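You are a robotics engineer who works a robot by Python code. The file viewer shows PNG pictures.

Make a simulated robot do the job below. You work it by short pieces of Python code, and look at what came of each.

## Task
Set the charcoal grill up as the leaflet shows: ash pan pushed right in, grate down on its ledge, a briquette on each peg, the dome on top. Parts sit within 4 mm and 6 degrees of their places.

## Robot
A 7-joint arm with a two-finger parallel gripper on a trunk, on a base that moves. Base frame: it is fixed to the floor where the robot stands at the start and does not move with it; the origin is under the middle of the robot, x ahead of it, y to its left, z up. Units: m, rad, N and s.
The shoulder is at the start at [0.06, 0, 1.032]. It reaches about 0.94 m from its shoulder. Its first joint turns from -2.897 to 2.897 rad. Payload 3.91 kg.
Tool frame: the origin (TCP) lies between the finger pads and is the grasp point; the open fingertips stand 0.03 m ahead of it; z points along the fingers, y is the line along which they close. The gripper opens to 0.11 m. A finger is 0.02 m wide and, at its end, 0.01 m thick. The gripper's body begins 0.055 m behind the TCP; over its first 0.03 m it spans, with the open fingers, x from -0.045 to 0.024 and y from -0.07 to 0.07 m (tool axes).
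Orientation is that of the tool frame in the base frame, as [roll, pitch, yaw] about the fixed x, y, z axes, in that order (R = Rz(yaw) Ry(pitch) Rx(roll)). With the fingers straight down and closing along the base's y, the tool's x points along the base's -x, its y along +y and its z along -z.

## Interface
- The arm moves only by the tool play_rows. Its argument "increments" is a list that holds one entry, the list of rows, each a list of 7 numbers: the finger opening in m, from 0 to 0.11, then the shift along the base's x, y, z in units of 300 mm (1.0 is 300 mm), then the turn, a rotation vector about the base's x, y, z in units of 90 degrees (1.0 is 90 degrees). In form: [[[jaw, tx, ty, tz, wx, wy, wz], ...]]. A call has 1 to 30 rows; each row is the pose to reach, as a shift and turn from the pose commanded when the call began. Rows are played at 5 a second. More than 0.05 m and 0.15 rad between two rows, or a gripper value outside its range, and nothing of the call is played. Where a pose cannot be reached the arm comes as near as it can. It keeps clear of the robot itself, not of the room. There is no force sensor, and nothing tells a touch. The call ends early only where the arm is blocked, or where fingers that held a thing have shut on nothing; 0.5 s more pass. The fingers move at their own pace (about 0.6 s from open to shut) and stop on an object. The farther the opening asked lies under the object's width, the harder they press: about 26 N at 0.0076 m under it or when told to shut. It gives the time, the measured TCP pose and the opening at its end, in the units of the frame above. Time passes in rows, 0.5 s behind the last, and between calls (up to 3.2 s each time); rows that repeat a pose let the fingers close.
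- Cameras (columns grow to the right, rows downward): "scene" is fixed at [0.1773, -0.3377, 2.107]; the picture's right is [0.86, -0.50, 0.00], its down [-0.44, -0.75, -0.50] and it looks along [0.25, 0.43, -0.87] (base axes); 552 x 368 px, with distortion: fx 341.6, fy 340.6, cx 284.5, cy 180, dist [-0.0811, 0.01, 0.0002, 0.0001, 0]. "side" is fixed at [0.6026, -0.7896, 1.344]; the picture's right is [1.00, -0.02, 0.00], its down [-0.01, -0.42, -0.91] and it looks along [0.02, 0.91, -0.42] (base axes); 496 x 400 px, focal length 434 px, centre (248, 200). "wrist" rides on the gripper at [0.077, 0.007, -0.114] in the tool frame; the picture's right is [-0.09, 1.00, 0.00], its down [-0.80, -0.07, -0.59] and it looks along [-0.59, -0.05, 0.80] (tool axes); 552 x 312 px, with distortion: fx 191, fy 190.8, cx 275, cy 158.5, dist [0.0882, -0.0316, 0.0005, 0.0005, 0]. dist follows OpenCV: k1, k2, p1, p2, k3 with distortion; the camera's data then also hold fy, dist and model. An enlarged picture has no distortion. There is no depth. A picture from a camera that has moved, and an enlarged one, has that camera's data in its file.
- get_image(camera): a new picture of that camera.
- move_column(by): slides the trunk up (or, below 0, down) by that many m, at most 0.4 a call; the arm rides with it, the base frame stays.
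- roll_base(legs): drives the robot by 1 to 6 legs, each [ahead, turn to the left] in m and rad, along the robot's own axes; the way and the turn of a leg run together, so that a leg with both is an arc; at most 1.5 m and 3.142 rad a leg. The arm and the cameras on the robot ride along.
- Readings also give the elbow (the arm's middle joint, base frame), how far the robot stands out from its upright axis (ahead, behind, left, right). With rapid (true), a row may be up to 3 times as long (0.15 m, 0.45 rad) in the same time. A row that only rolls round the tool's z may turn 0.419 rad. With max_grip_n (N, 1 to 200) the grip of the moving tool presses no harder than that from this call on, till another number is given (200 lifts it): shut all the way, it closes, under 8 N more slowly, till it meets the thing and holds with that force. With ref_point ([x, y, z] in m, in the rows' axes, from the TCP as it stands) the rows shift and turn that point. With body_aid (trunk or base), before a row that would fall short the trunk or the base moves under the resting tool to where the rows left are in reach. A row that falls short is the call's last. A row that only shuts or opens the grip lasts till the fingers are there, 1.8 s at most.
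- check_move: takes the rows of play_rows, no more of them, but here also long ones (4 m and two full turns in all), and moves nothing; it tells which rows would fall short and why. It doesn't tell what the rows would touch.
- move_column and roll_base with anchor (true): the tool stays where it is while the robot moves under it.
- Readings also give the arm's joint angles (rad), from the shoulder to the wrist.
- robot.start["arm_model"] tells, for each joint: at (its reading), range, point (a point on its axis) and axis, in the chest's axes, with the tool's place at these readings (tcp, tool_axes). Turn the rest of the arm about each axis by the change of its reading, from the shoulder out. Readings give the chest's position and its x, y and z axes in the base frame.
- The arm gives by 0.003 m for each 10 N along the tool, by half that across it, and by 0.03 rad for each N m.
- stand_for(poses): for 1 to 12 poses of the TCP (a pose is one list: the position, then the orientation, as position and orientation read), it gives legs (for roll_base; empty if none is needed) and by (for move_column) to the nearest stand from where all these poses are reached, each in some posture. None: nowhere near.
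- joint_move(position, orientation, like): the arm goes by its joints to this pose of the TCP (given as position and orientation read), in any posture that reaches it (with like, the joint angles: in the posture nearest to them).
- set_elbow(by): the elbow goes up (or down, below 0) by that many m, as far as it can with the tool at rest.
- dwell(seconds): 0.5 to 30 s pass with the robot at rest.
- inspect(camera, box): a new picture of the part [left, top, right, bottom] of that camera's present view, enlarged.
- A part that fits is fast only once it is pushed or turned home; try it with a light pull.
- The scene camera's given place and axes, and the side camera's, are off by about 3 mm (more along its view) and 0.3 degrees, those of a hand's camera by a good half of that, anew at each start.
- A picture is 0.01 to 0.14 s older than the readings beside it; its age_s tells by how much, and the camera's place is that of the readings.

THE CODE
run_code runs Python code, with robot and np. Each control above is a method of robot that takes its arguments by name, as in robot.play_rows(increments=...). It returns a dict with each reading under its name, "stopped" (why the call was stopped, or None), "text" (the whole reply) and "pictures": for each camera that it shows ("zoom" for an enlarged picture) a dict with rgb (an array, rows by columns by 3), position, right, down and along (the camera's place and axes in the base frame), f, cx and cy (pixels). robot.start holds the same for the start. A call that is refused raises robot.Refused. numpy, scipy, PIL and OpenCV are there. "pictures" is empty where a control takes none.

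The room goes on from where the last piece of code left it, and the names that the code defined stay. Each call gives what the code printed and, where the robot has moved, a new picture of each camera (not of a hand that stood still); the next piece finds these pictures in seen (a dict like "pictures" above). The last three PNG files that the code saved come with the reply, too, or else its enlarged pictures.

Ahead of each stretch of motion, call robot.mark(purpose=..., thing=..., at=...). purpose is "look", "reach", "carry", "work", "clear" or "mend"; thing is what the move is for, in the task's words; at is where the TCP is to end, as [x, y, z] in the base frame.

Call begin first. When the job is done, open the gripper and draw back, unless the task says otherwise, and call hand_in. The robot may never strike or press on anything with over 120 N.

Request:
begin()

```text
The code runs in /workdir/runs/start0.
clock: 0.0
position: [0.3209, -0.1918, 1.1128]
orientation: [-3.141, 0.0, -3.141]
gripper_width: 0.11
joint angles: [0.489, -0.136, -0.127, 2.089, -0.019, 1.189, -0.609]
elbow: [0.045, 0.0013, 1.4155]
trunk travel left (down, up): [-0.477, 0.133]
robot x, y, heading: [-0.003, 0.0036, -0.002]
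stands out: [0.377, 0.25, 0.258, 0.262]
chest position: [-0.0004, 0.0011, 1.0314]
chest axes: [[1.0, 0.0, 0.0], [0.0, 1.0, 0.0], [0.0, 0.0, 1.0]]
at 0 s; pictures: scene, wrist, side
```

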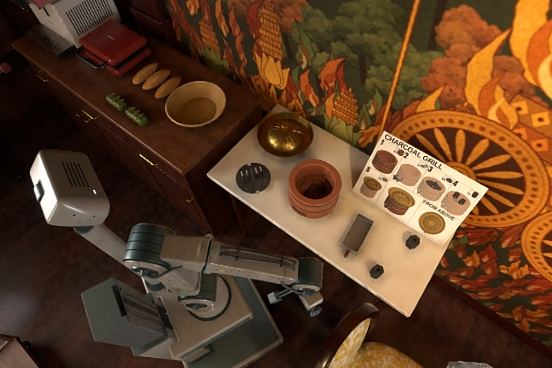

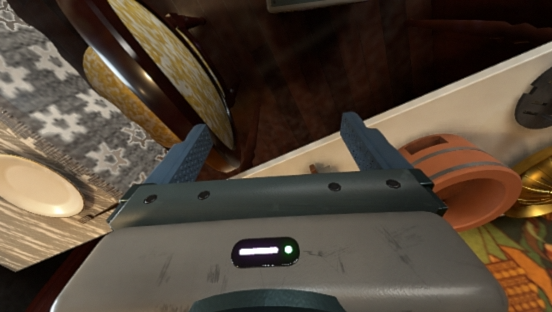

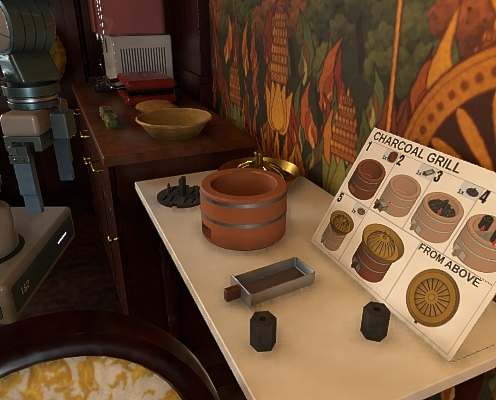

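```python
from PIL import Image
import json
print(robot.start.keys())
print(robot.start['text'])
print(robot.start['arm_model'])
def zoom(cam, box, name):
    r=robot.inspect(camera=cam, box=box)
    p=r['pictures']['zoom']
    Image.fromarray(p['rgb']).save(name)
    print(name,{k:(v if k!='rgb' else v.shape) for k,v in p.items()})
    return p
z1=zoom('scene',[350,125,495,250],'a.png')
z2=zoom('side',[305,120,496,365],'b.png')
```

```text
dict_keys(['stopped', 'text', 'clock', 'position', 'orientation', 'gripper_width', 'joint angles', 'elbow', 'trunk travel left (down, up)', 'robot x, y, heading', 'stands out', 'chest position', 'chest axes', 'pictures', 'arm_model'])
clock: 0.0
position: [0.3209, -0.1918, 1.1128]
orientation: [-3.141, 0.0, -3.141]
gripper_width: 0.11
joint angles: [0.489, -0.136, -0.127, 2.089, -0.019, 1.189, -0.609]
elbow: [0.045, 0.0013, 1.4155]
trunk travel left (down, up): [-0.477, 0.133]
robot x, y, heading: [-0.003, 0.0036, -0.002]
stands out: [0.377, 0.25, 0.258, 0.262]
chest position: [-0.0004, 0.0011, 1.0314]
chest axes: [[1.0, 0.0, 0.0], [0.0, 1.0, 0.0], [0.0, 0.0, 1.0]]
{'at': [0.48904, -0.13631, -0.12811, 2.08829, -0.01868, 1.18839, -0.60912], 'range': [[-2.86234, 2.86234], [-1.46608, 2.05949], [-2.56563, 2.56563], [0.03491, 2.56563], [-2.86234, 2.86234], [-2.00713, 2.00713], [-3.00197, 3.00197]], 'point': [[0.06, 0.0, -0.1599], [0.06, 0.0, 0.0001], [0.0463, 0.0072, 0.113], [0.0449, 0.0025, 0.3816], [0.1413, -0.0656, 0.3749], [0.3225, -0.1919, 0.2861], [0.3225, -0.1919, 0.2161]], 'axis': [[0.0, 0.0, -1.0], [0.4698, 0.8828, 0.0], [-0.1199, 0.0638, 0.9907], [0.5777, 0.8161, 0.0174], [0.761, -0.5307, -0.3731], [0.5721, 0.8202, 0.0001], [0.0001, 0.0, -1.0]], 'slides': [False, False, False, False, False, False, False], 'tcp': [0.3225, -0.1919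, 0.0811], 'tool_axes': [[-1.0, -0.0001, -0.0001], [-0.0001, 1.0, 0.0], [0.0001, 0.0, -1.0]]}
a.png {'position': array([ 0.1773, -0.3377,  2.107 ]), 'right': array([ 0.864 , -0.5035,  0.    ]), 'down': array([-0.4364, -0.7488, -0.4989]), 'along': array([ 0.2512,  0.431 , -0.8666]), 'f': 979.6, 'cx': -130.9, 'cy': 163.7, 'age_s': 0.036, 'rgb': (372, 552, 3)}
b.png {'position': array([ 0.6026, -0.7896,  1.344 ]), 'right': array([ 0.9999, -0.0171,  0.    ]), 'down': array([-0.0071, -0.416 , -0.9094]), 'along': array([ 0.0156,  0.9092, -0.416 ]), 'f': 708.9, 'cx': 91.1, 'cy': 130.6, 'age_s': 0.044, 'rgb': (400, 496, 3)}
at 0 s; pictures: a.png, b.png
```

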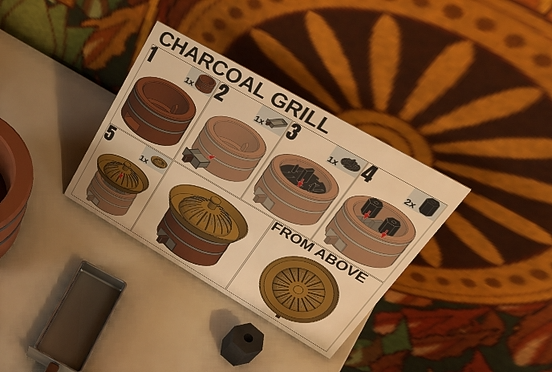

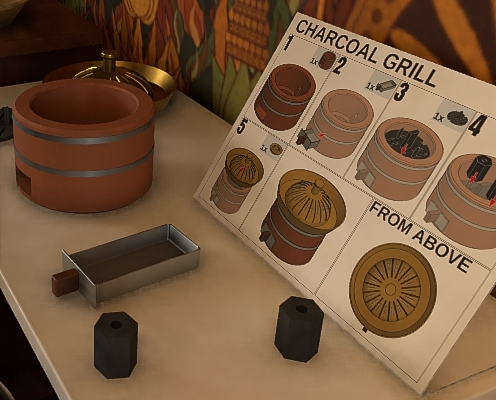

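```python
z3=zoom('scene',[365,140,435,195],'a.png')
z4=zoom('scene',[410,165,485,220],'b.png')
z5=zoom('side',[320,195,470,340],'c.png')
```

```text
a.png {'position': array([ 0.1773, -0.3377,  2.107 ]), 'right': array([ 0.864 , -0.5035,  0.    ]), 'down': array([-0.4364, -0.7488, -0.4989]), 'along': array([ 0.2512,  0.431 , -0.8666]), 'f': 2265.6, 'cx': -499.9, 'cy': 270.7, 'age_s': 0.036, 'rgb': (372, 552, 3)}
b.png {'position': array([ 0.1773, -0.3377,  2.107 ]), 'right': array([ 0.864 , -0.5035,  0.    ]), 'down': array([-0.4364, -0.7488, -0.4989]), 'along': array([ 0.2512,  0.431 , -0.8666]), 'f': 2240.3, 'cx': -817.5, 'cy': 101.4, 'age_s': 0.036, 'rgb': (372, 552, 3)}
c.png {'position': array([ 0.6026, -0.7896,  1.344 ]), 'right': array([ 0.9999, -0.0171,  0.    ]), 'down': array([-0.0071, -0.416 , -0.9094]), 'along': array([ 0.0156,  0.9092, -0.416 ]), 'f': 1197.7, 'cx': -157.5, 'cy': 13.8, 'age_s': 0.044, 'rgb': (400, 496, 3)}
at 0 s; pictures: a.png, b.png, c.png
```

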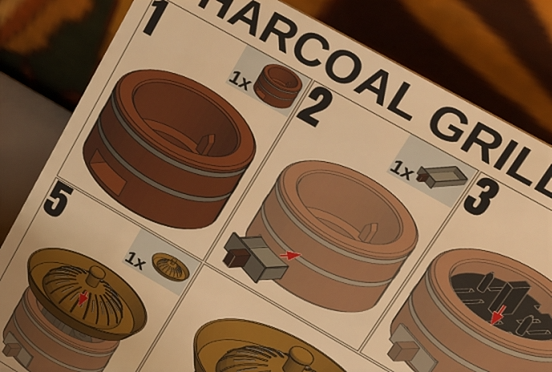

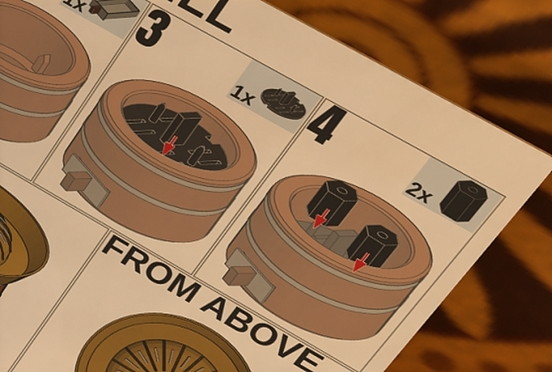

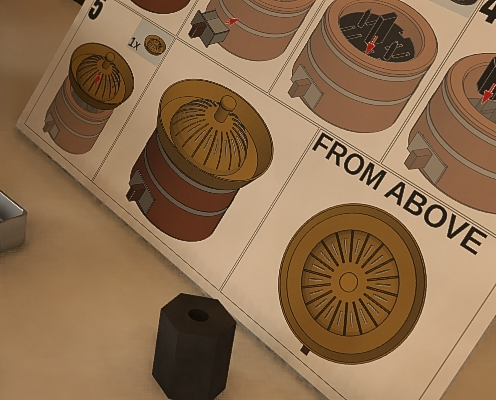

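```python
s_body=zoom('scene',[270,155,360,225],'a.png')
s_grate=zoom('scene',[225,155,285,200],'b.png')
s_dome=zoom('scene',[245,105,325,165],'c.png')
```

```text
a.png {'position': array([ 0.1773, -0.3377,  2.107 ]), 'right': array([ 0.864 , -0.5035,  0.    ]), 'down': array([-0.4364, -0.7488, -0.4989]), 'along': array([ 0.2512,  0.431 , -0.8666]), 'f': 1803.1, 'cx': 113.9, 'cy': 132.8, 'age_s': 0.036, 'rgb': (372, 552, 3)}
b.png {'position': array([ 0.1773, -0.3377,  2.107 ]), 'right': array([ 0.864 , -0.5035,  0.    ]), 'down': array([-0.4364, -0.7488, -0.4989]), 'along': array([ 0.2512,  0.431 , -0.8666]), 'f': 2809.3, 'cx': 519.0, 'cy': 206.9, 'age_s': 0.036, 'rgb': (372, 552, 3)}
c.png {'position': array([ 0.1773, -0.3377,  2.107 ]), 'right': array([ 0.864 , -0.5035,  0.    ]), 'down': array([-0.4364, -0.7488, -0.4989]), 'along': array([ 0.2512,  0.431 , -0.8666]), 'f': 2099.7, 'cx': 272.9, 'cy': 464.5, 'age_s': 0.036, 'rgb': (372, 552, 3)}
at 0 s; pictures: a.png, b.png, c.png
```

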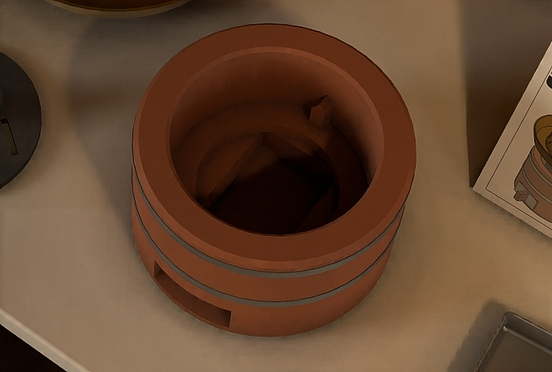

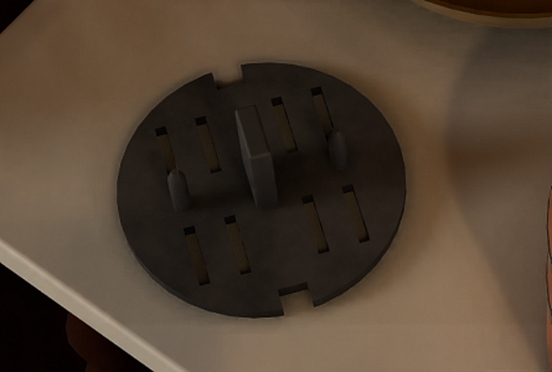

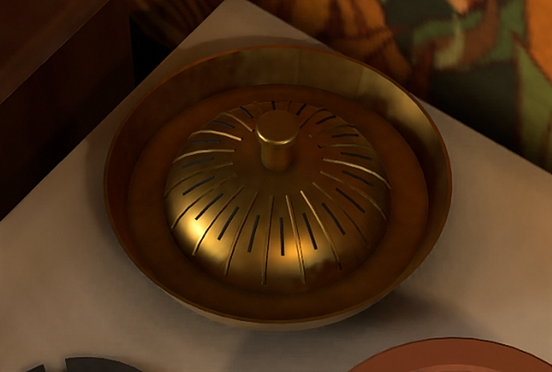

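```python
d_body=zoom('side',[190,160,300,255],'a.png')
d_grate=zoom('side',[145,165,215,220],'b.png')
d_dome=zoom('side',[215,135,305,200],'c.png')
```

```text
a.png {'position': array([ 0.6026, -0.7896,  1.344 ]), 'right': array([ 0.9999, -0.0171,  0.    ]), 'down': array([-0.0071, -0.416 , -0.9094]), 'along': array([ 0.0156,  0.9092, -0.416 ]), 'f': 1828.1, 'cx': 260.6, 'cy': 168.4, 'age_s': 0.044, 'rgb': (400, 496, 3)}
b.png {'position': array([ 0.6026, -0.7896,  1.344 ]), 'right': array([ 0.9999, -0.0171,  0.    ]), 'down': array([-0.0071, -0.416 , -0.9094]), 'along': array([ 0.0156,  0.9092, -0.416 ]), 'f': 3076.4, 'cx': 729.8, 'cy': 253.1, 'age_s': 0.044, 'rgb': (400, 496, 3)}
c.png {'position': array([ 0.6026, -0.7896,  1.344 ]), 'right': array([ 0.9999, -0.0171,  0.    ]), 'down': array([-0.0071, -0.416 , -0.9094]), 'along': array([ 0.0156,  0.9092, -0.416 ]), 'f': 2392.8, 'cx': 181.9, 'cy': 379.1, 'age_s': 0.044, 'rgb': (400, 496, 3)}
at 0 s; pictures: a.png, b.png, c.png
```

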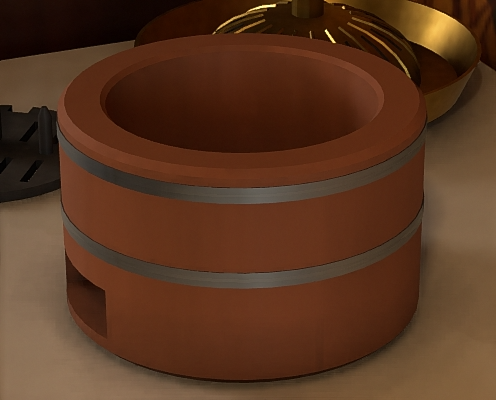

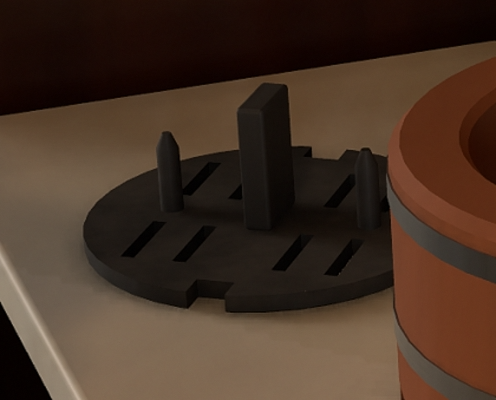

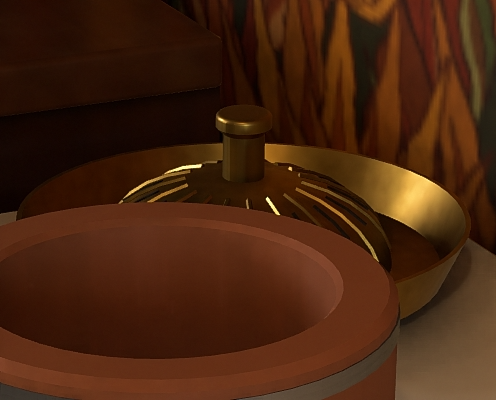

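```python
d_pan=zoom('side',[218,245,322,320],'a.png')
s_pan=zoom('scene',[325,205,395,265],'b.png')
s_br=zoom('scene',[360,225,435,285],'c.png')
```

```text
a.png {'position': array([ 0.6026, -0.7896,  1.344 ]), 'right': array([ 0.9999, -0.0171,  0.    ]), 'down': array([-0.0071, -0.416 , -0.9094]), 'along': array([ 0.0156,  0.9092, -0.416 ]), 'f': 2070.7, 'cx': 143.1, 'cy': -193.5, 'age_s': 0.044, 'rgb': (400, 496, 3)}
b.png {'position': array([ 0.1773, -0.3377,  2.107 ]), 'right': array([ 0.864 , -0.5035,  0.    ]), 'down': array([-0.4364, -0.7488, -0.4989]), 'along': array([ 0.2512,  0.431 , -0.8666]), 'f': 2074.9, 'cx': -187.4, 'cy': -152.4, 'age_s': 0.036, 'rgb': (372, 552, 3)}
c.png {'position': array([ 0.1773, -0.3377,  2.107 ]), 'right': array([ 0.864 , -0.5035,  0.    ]), 'down': array([-0.4364, -0.7488, -0.4989]), 'along': array([ 0.2512,  0.431 , -0.8666]), 'f': 2035.7, 'cx': -409.3, 'cy': -270.4, 'age_s': 0.036, 'rgb': (372, 552, 3)}
at 0 s; pictures: a.png, b.png, c.png
```

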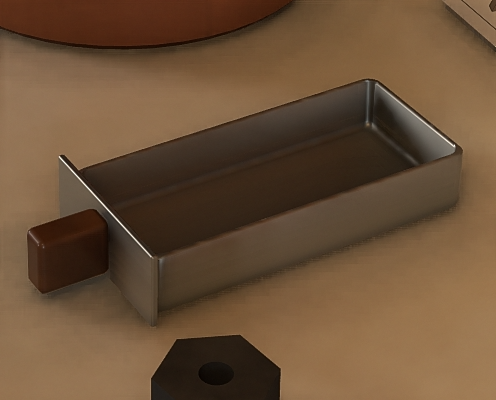

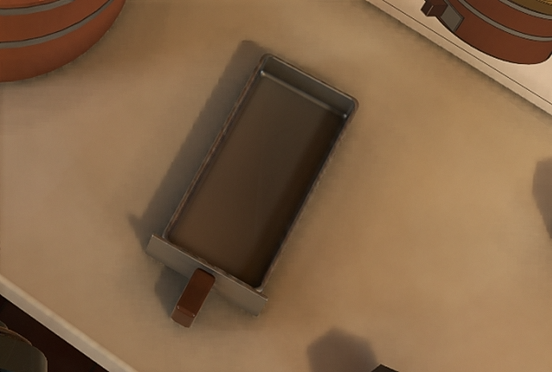

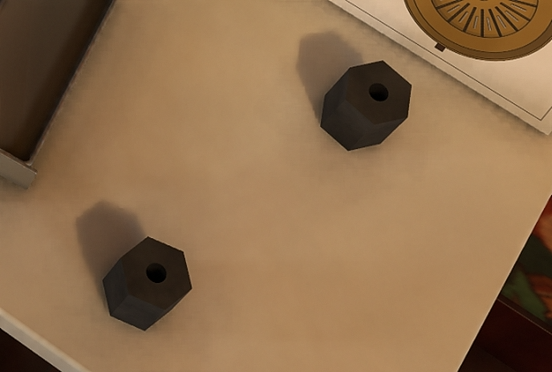

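```python
import cv2
from scipy.spatial.transform import Rotation as Rot
from scipy.optimize import least_squares
np.set_printoptions(precision=4, suppress=True, linewidth=150)
def axes(p): return np.array([p['right'],p['down'],p['along']],float)
def ray(p,uv):
    u,v=uv
    fy=p.get('fy',p['f'])
    if p.get('dist') is not None:
        K=np.array([[p['f'],0,p['cx']],[0,fy,p['cy']],[0,0,1.]])
        x,y=cv2.undistortPointsIter(np.array([[[u,v]]],float),K,np.array(p['dist'],float),None,None,(3,100,1e-9))[0,0]
    else:
        x=(u-p['cx'])/p['f']; y=(v-p['cy'])/fy
    d=axes(p).T@np.array([x,y,1.])
    return np.array(p['position'],float), d/np.linalg.norm(d)
def proj(p,X):
    X=np.atleast_2d(np.array(X,float))
    c=(X-np.array(p['position']))@axes(p).T
    x=c[:,0]/c[:,2]; y=c[:,1]/c[:,2]
    if p.get('dist') is not None:
        k1,k2,p1,p2,k3=p['dist']; r2=x*x+y*y
        s=1+k1*r2+k2*r2**2+k3*r2**3
        x,y=x*s+2*p1*x*y+p2*(r2+2*x*x), y*s+p1*(r2+2*y*y)+2*p2*x*y
    return np.stack([p['f']*x+p['cx'],p.get('fy',p['f'])*y+p['cy']],1)
def tri(*obs):
    A=np.zeros((3,3));b=np.zeros(3);rs=[]
    for p,uv in obs:
        o,d=ray(p,uv); M=np.eye(3)-np.outer(d,d); A+=M; b+=M@o; rs.append((o,M))
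    X=np.linalg.solve(A,b)
    return X,[M@(o-X) for o,M in rs]
def onz(p,uv,z):
    o,d=ray(p,uv); return o+d*(z-o[2])/d[2]
corr={
'pan_fl':((d_pan,(60,156)),(s_pan,(152,235))),
'pan_fr':((d_pan,(156,258)),(s_pan,(268,298))),
'pan_bl':((d_pan,(371,79)),(s_pan,(267,54))),
'pan_br':((d_pan,(461,149)),(s_pan,(358,101))),
'br1_hole':((d_pan,(216,373)),(s_br,(156,273))),
'br2_hole':((z5,(197,315)),(s_br,(378.5,92))),
'knob':((d_dome,(243.5,114)),(s_dome,(277,125))),
'pegL':((d_grate,(166,133)),(s_grate,(174,171))),
'pegR':((d_grate,(366,149)),(s_grate,(337,132))),
}
for k,v in corr.items():
    X,r=tri(*v); print(k,X,r[0]*1000)
def show(p,name,gamma=1.0,scale=2,pts=None,lines=None,crop=None):
    im=p['rgb'].astype(float)/255
    im=(np.clip(im,0,1)**gamma*255).astype(np.uint8)
    im=cv2.resize(im,None,fx=scale,fy=scale,interpolation=cv2.INTER_CUBIC)
    im=np.ascontiguousarray(im)
    T=lambda q:((q+0.5)*scale-0.5)
    if lines is not None:
        for L in lines:
            q=T(proj(p,L)); cv2.polylines(im,[np.round(q*16).astype(np.int32)],False,(0,255,0),1,cv2.LINE_AA,4)
    if pts is not None:
        for q in T(proj(p,pts)): cv2.drawMarker(im,(int(round(q[0])),int(round(q[1]))),(0,255,255),cv2.MARKER_CROSS,9,1)
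    if crop is not None:
        l,t,r,b=crop; im=im[int(t*scale):int(b*scale),int(l*scale):int(r*scale)]
    Image.fromarray(im).save(name)
show(s_body,'a.png',0.55)
show(s_grate,'b.png',0.55)
show(d_body,'c.png',0.55)
```

```text
pan_fl [ 0.5819 -0.0655  0.8538] [-1.4287 -0.4198 -0.5544]
pan_fr [ 0.6204 -0.1352  0.8538] [-1.5916 -0.4379 -0.636 ]
pan_bl [ 0.72   -0.0002  0.8491] [-1.9553 -0.2963 -0.9269]
pan_br [ 0.7511 -0.0573  0.8499] [-1.7878 -0.2303 -0.8706]
br1_hole [ 0.6384 -0.2254  0.8728] [-1.173  -0.32   -0.4688]
br2_hole [ 0.8307 -0.2051  0.8737] [-1.6976 -0.0766 -0.9106]
knob [0.6617 0.4918 0.9223] [-2.5967 -0.31   -1.286 ]
pegL [0.3928 0.3878 0.8627] [-2.2857 -0.7573 -0.8426]
pegR [0.4766 0.3659 0.8639] [-1.8489 -0.512  -0.7384]
at 0 s; pictures: a.png, b.png, c.png
```

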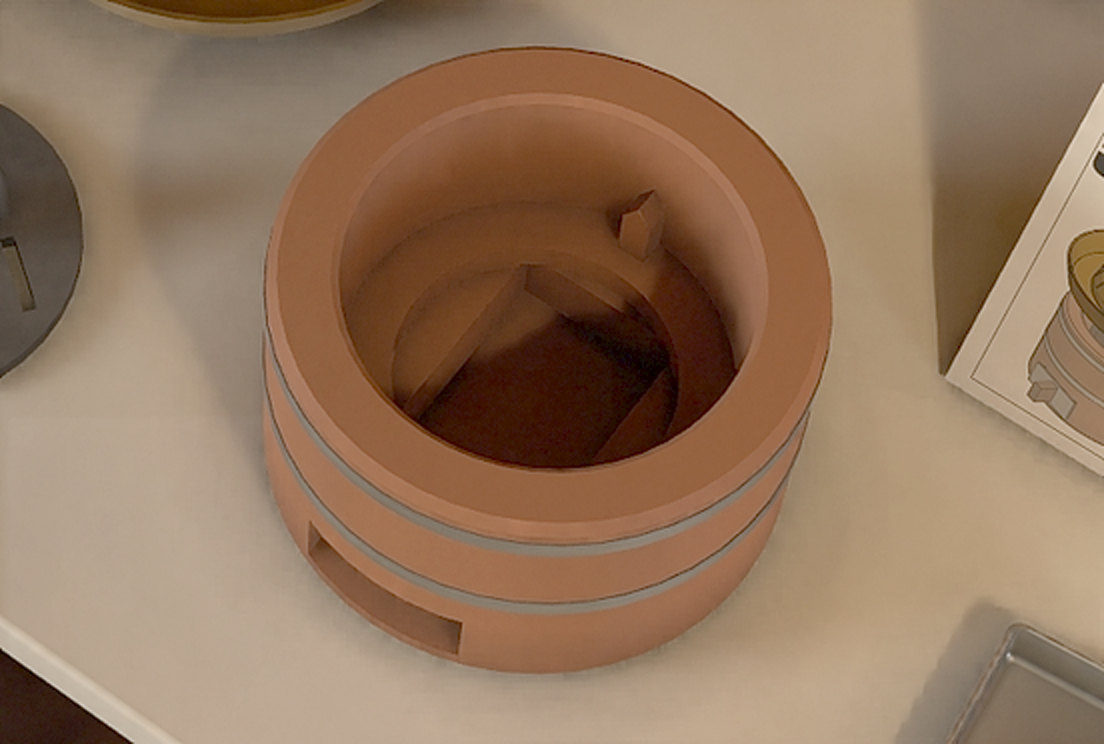

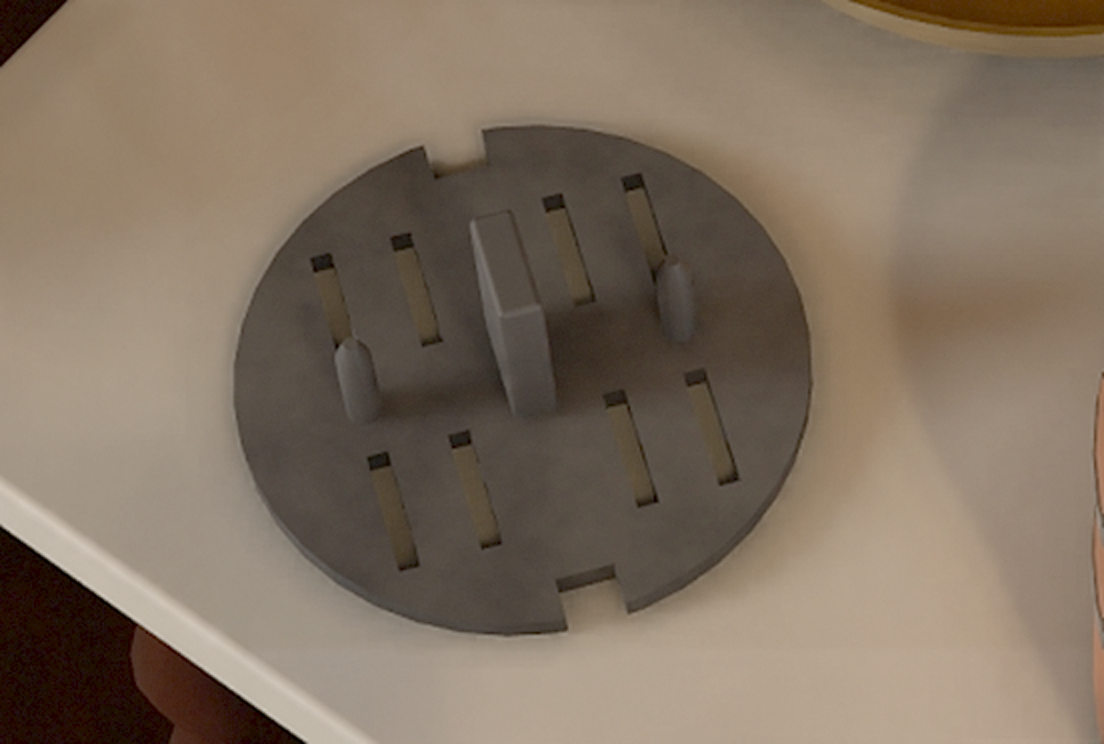

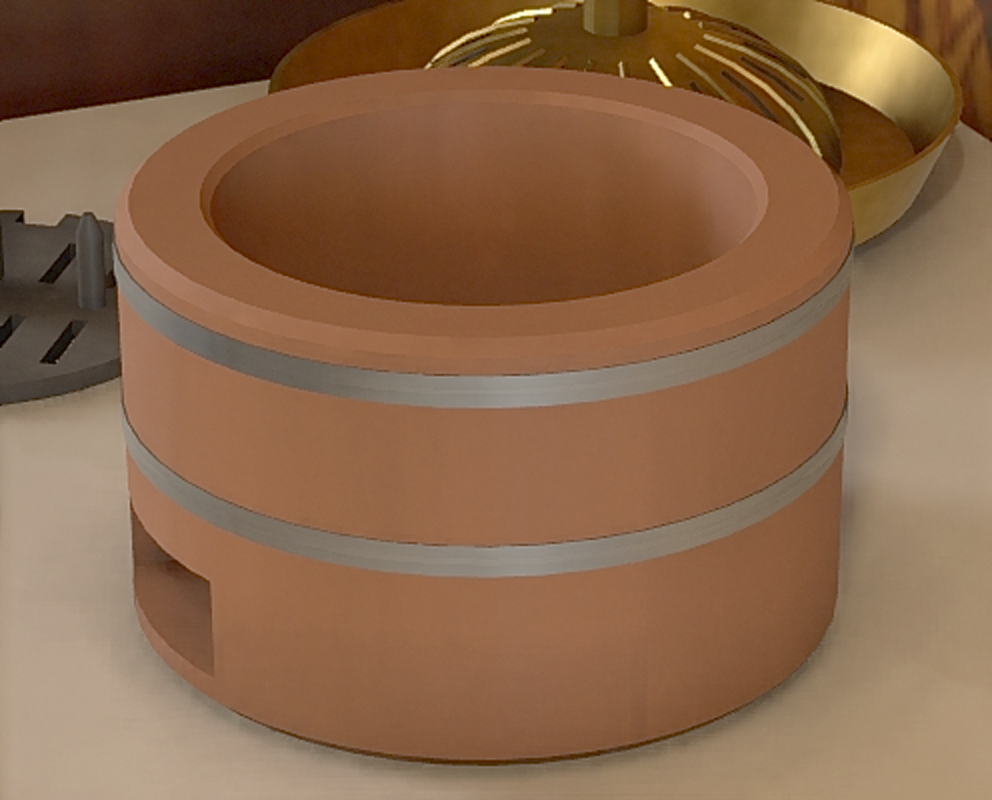

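```python
w0=robot.get_image(camera='wrist')['pictures']['wrist']
print({k:v for k,v in w0.items() if k!='rgb'})
w0b=zoom('wrist',[390,60,552,240],'a.png')
d_grip=zoom('side',[0,100,100,220],'b.png')
s_grip=zoom('scene',[260,255,345,325],'c.png')
```

```text
{'position': array([ 0.2456, -0.1858,  1.2274]), 'right': array([0.0885, 0.9961, 0.0001]), 'down': array([ 0.7999, -0.0711,  0.5958]), 'along': array([ 0.5935, -0.0526, -0.8031]), 'f': 191.0, 'cx': 275.0, 'cy': 158.5, 'fy': 190.8, 'dist': array([ 0.0882, -0.0316,  0.0005,  0.0005,  0.    ]), 'model': 'radial', 'age_s': 0.038}
a.png {'position': array([ 0.2456, -0.1858,  1.2274]), 'right': array([0.0885, 0.9961, 0.0001]), 'down': array([ 0.7999, -0.0711,  0.5958]), 'along': array([ 0.5935, -0.0526, -0.8031]), 'f': 346.5, 'cx': 45.4, 'cy': 171.9, 'age_s': 0.038, 'rgb': (315, 552, 3)}
b.png {'position': array([ 0.6026, -0.7896,  1.344 ]), 'right': array([ 0.9999, -0.0171,  0.    ]), 'down': array([-0.0071, -0.416 , -0.9094]), 'along': array([ 0.0156,  0.9092, -0.416 ]), 'f': 1447.2, 'cx': 826.7, 'cy': 333.3, 'age_s': 0.044, 'rgb': (400, 496, 3)}
c.png {'position': array([ 0.1773, -0.3377,  2.107 ]), 'right': array([ 0.864 , -0.5035,  0.    ]), 'down': array([-0.4364, -0.7488, -0.4989]), 'along': array([ 0.2512,  0.431 , -0.8666]), 'f': 1755.9, 'cx': 181.7, 'cy': -388.2, 'age_s': 0.036, 'rgb': (372, 552, 3)}
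at 0 s; pictures: a.png, b.png, c.png
```

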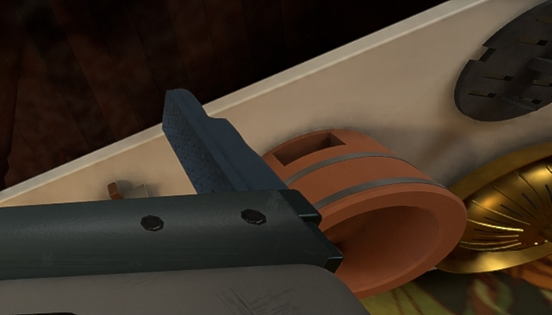

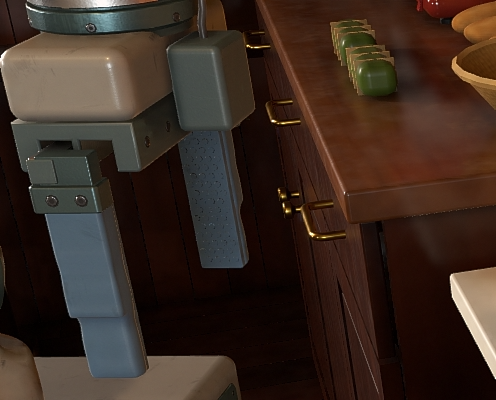

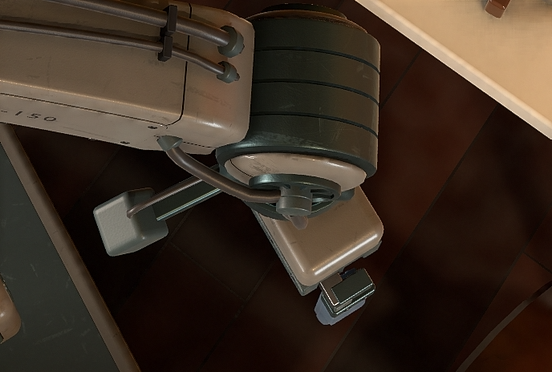

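```python
def Rof(r): return Rot.from_euler('xyz',r['orientation']).as_matrix()
def Pof(r): return np.array(r['position'],float)
def box(c,R,lo,hi):
    x0,y0,z0=lo;x1,y1,z1=hi
    a=np.array([[x0,y0,z0],[x1,y0,z0],[x1,y1,z0],[x0,y1,z0],[x0,y0,z0]]);b=a.copy();b[:,2]=z1
    L=[a,b]+[np.array([a[i],b[i]]) for i in range(4)]
    out=[]
    for l in L:
        l=np.concatenate([np.linspace(l[i],l[i+1],6) for i in range(len(l)-1)])
        out.append(l@R.T+c)
    return out
def fingers(r,w=None):
    w=r['gripper_width'] if w is None else w
    return box(Pof(r),Rof(r),[-0.01,w/2,0.0],[0.01,w/2+0.01,0.03])+box(Pof(r),Rof(r),[-0.01,-w/2-0.01,0.0],[0.01,-w/2,0.03])
st=robot.start
show(d_grip,'a.png',0.7,lines=fingers(st))
show(w0,'b.png',0.7,lines=fingers(st))
show(s_grip,'c.png',0.7,lines=fingers(st))
```

```text
at 0 s; pictures: a.png, b.png, c.png
```

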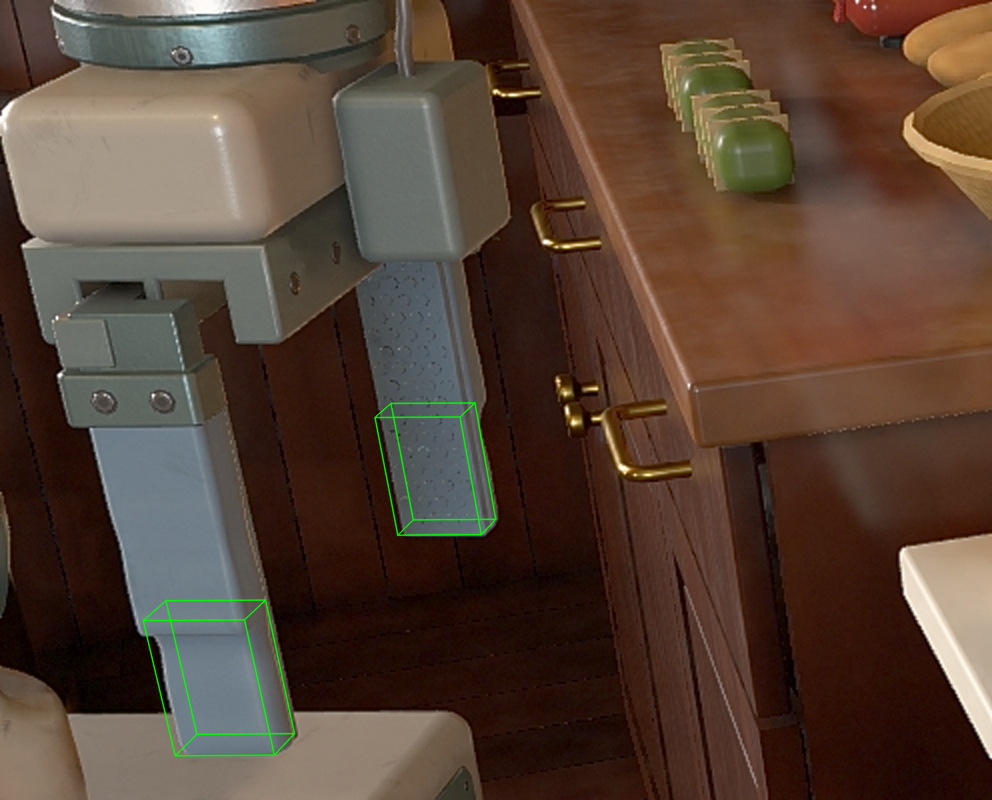

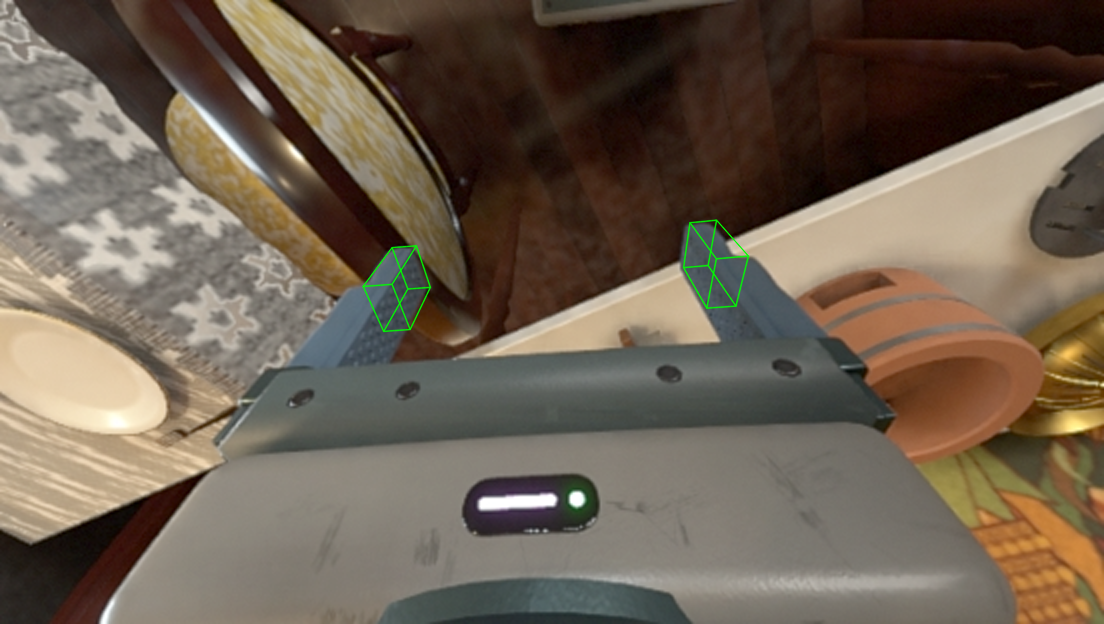

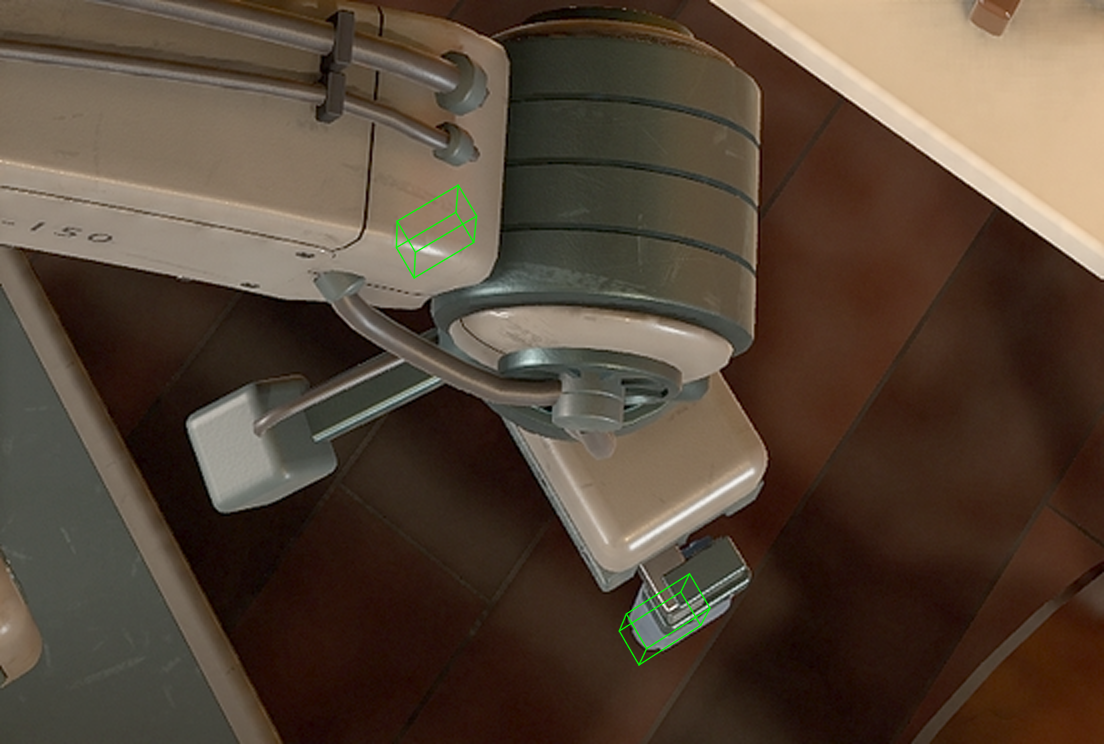

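```python
d_pan2=zoom('side',[218,268,268,312],'a.png')
s_pan2=zoom('scene',[333,235,367,262],'b.png')
w0c=zoom('wrist',[395,122,470,165],'c.png')
show(d_pan2,'a.png',0.65);show(s_pan2,'b.png',0.65);show(w0c,'c.png',0.65)
```

```text
a.png {'position': array([ 0.6026, -0.7896,  1.344 ]), 'right': array([ 0.9999, -0.0171,  0.    ]), 'down': array([-0.0071, -0.416 , -0.9094]), 'along': array([ 0.0156,  0.9092, -0.416 ]), 'f': 3947.0, 'cx': 293.5, 'cy': -618.2, 'age_s': 0.044, 'rgb': (400, 496, 3)}
b.png {'position': array([ 0.1773, -0.3377,  2.107 ]), 'right': array([ 0.864 , -0.5035,  0.    ]), 'down': array([-0.4364, -0.7488, -0.4989]), 'along': array([ 0.2512,  0.431 , -0.8666]), 'f': 4590.4, 'cx': -611.0, 'cy': -743.5, 'age_s': 0.036, 'rgb': (372, 552, 3)}
c.png {'position': array([ 0.2456, -0.1858,  1.2274]), 'right': array([0.0885, 0.9961, 0.0001]), 'down': array([ 0.7999, -0.0711,  0.5958]), 'along': array([ 0.5935, -0.0526, -0.8031]), 'f': 1439.9, 'cx': -858.3, 'cy': 267.3, 'age_s': 0.038, 'rgb': (315, 552, 3)}
at 0 s; pictures: a.png, b.png, c.png
```

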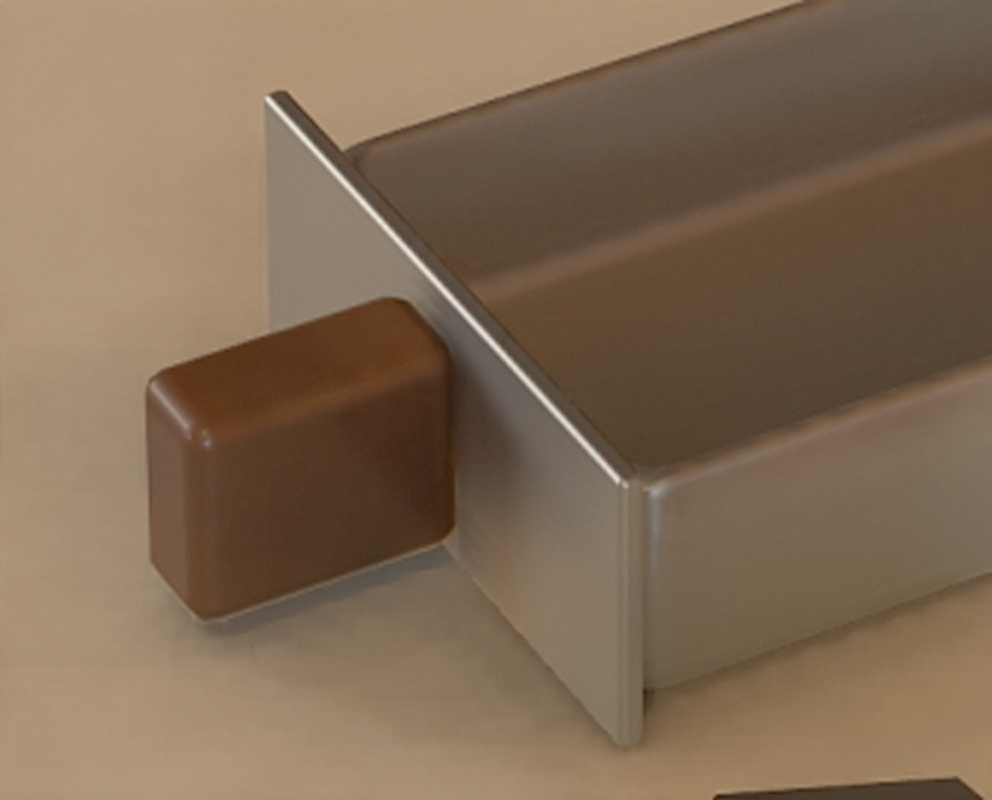

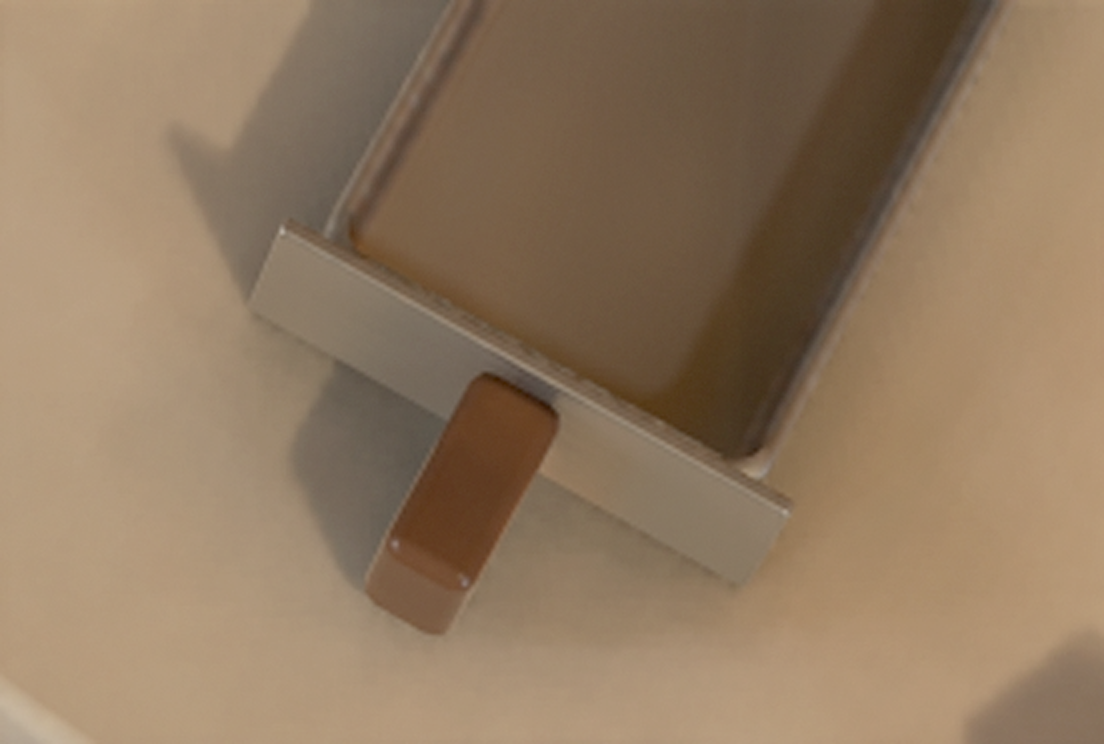

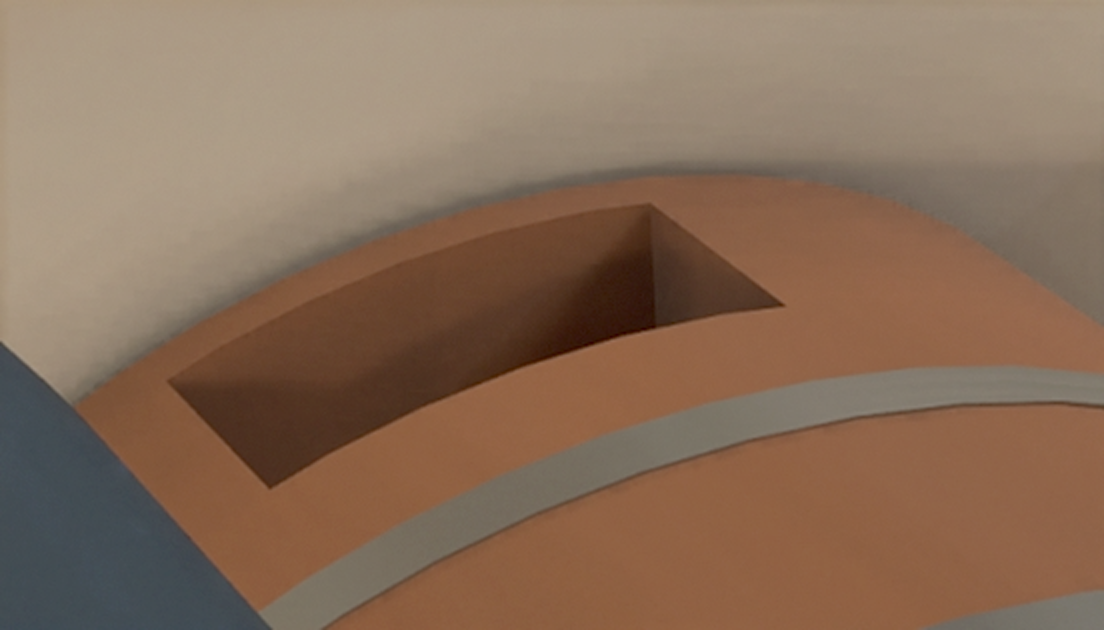

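```python
d_b1=zoom('side',[232,303,294,357],'a.png')
d_b2=zoom('side',[344,294,406,348],'b.png')
show(d_b1,'a.png',0.5);show(d_b2,'b.png',0.5);show(s_br,'c.png',0.5)
```

```text
a.png {'position': array([ 0.6026, -0.7896,  1.344 ]), 'right': array([ 0.9999, -0.0171,  0.    ]), 'down': array([-0.0071, -0.416 , -0.9094]), 'along': array([ 0.0156,  0.9092, -0.416 ]), 'f': 3216.1, 'cx': 136.9, 'cy': -763.0, 'age_s': 0.044, 'rgb': (400, 496, 3)}
b.png {'position': array([ 0.6026, -0.7896,  1.344 ]), 'right': array([ 0.9999, -0.0171,  0.    ]), 'down': array([-0.0071, -0.416 , -0.9094]), 'along': array([ 0.0156,  0.9092, -0.416 ]), 'f': 3216.1, 'cx': -692.7, 'cy': -696.3, 'age_s': 0.044, 'rgb': (400, 496, 3)}
at 0 s; pictures: a.png, b.png, c.png
```

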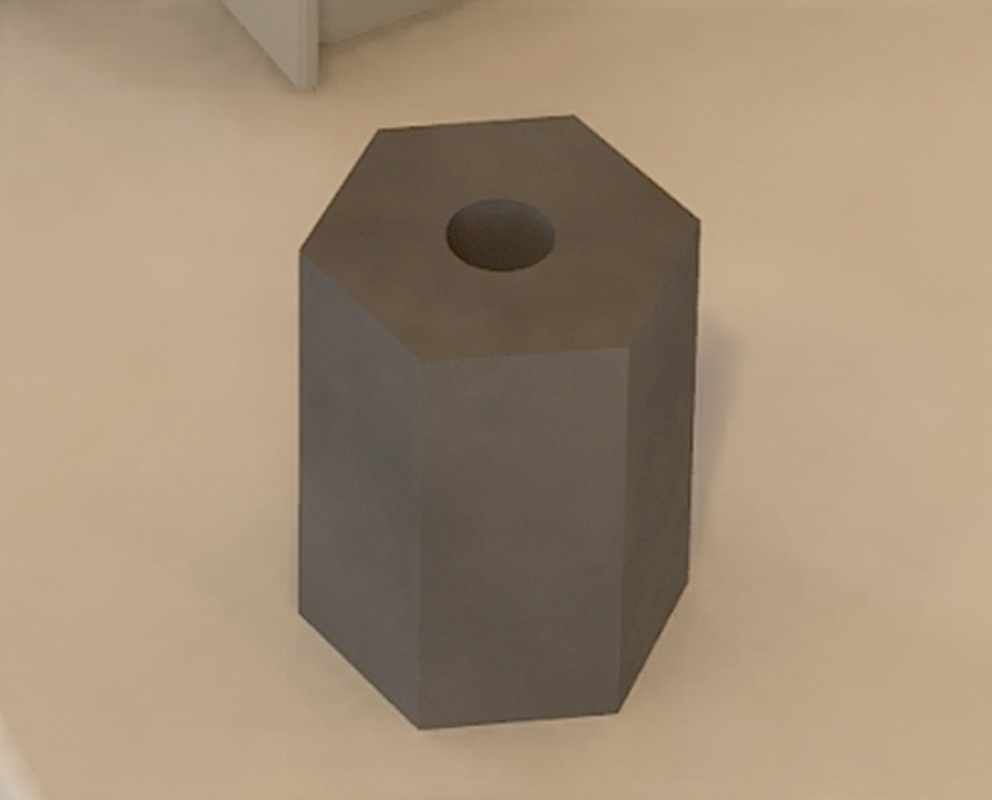

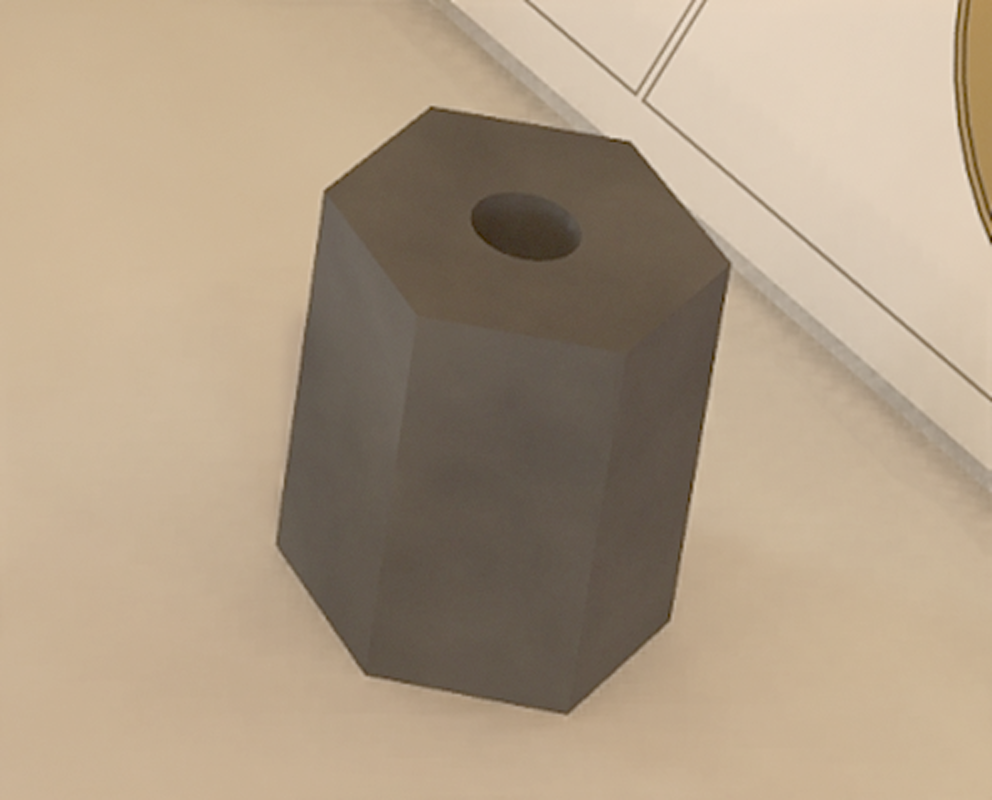

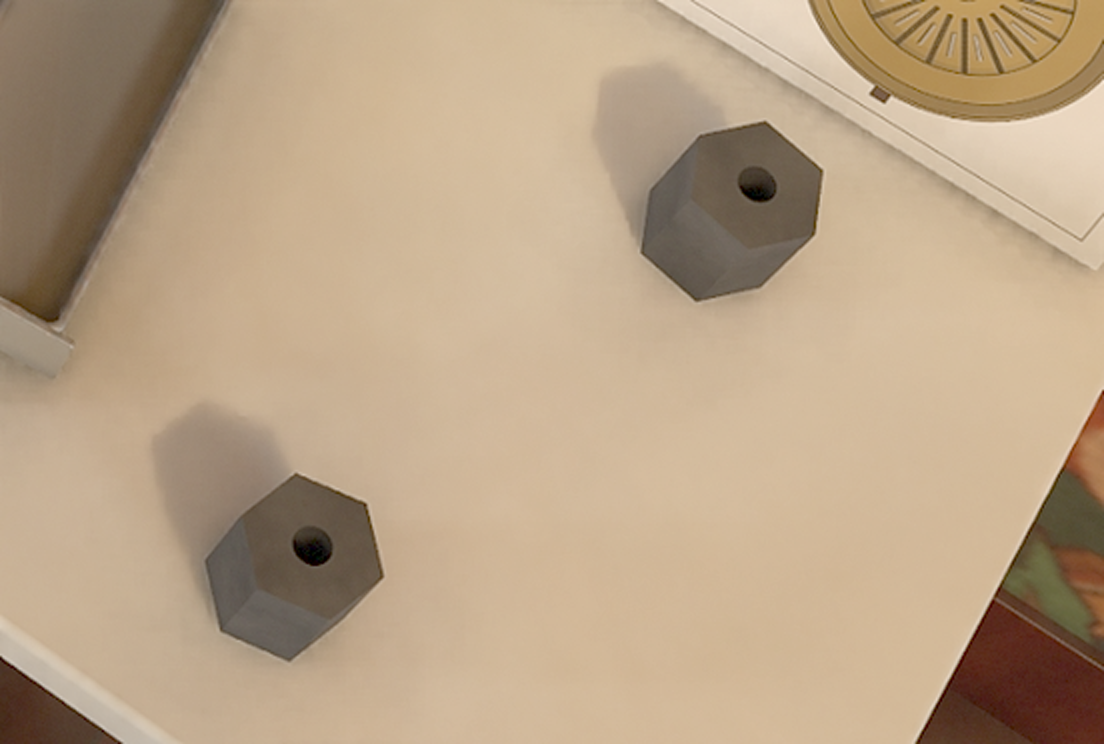

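```python
show(d_pan,'a.png',0.6);show(s_pan,'b.png',0.6);show(d_grate,'c.png',0.5)
```

```text
at 0 s; pictures: a.png, b.png, c.png
```

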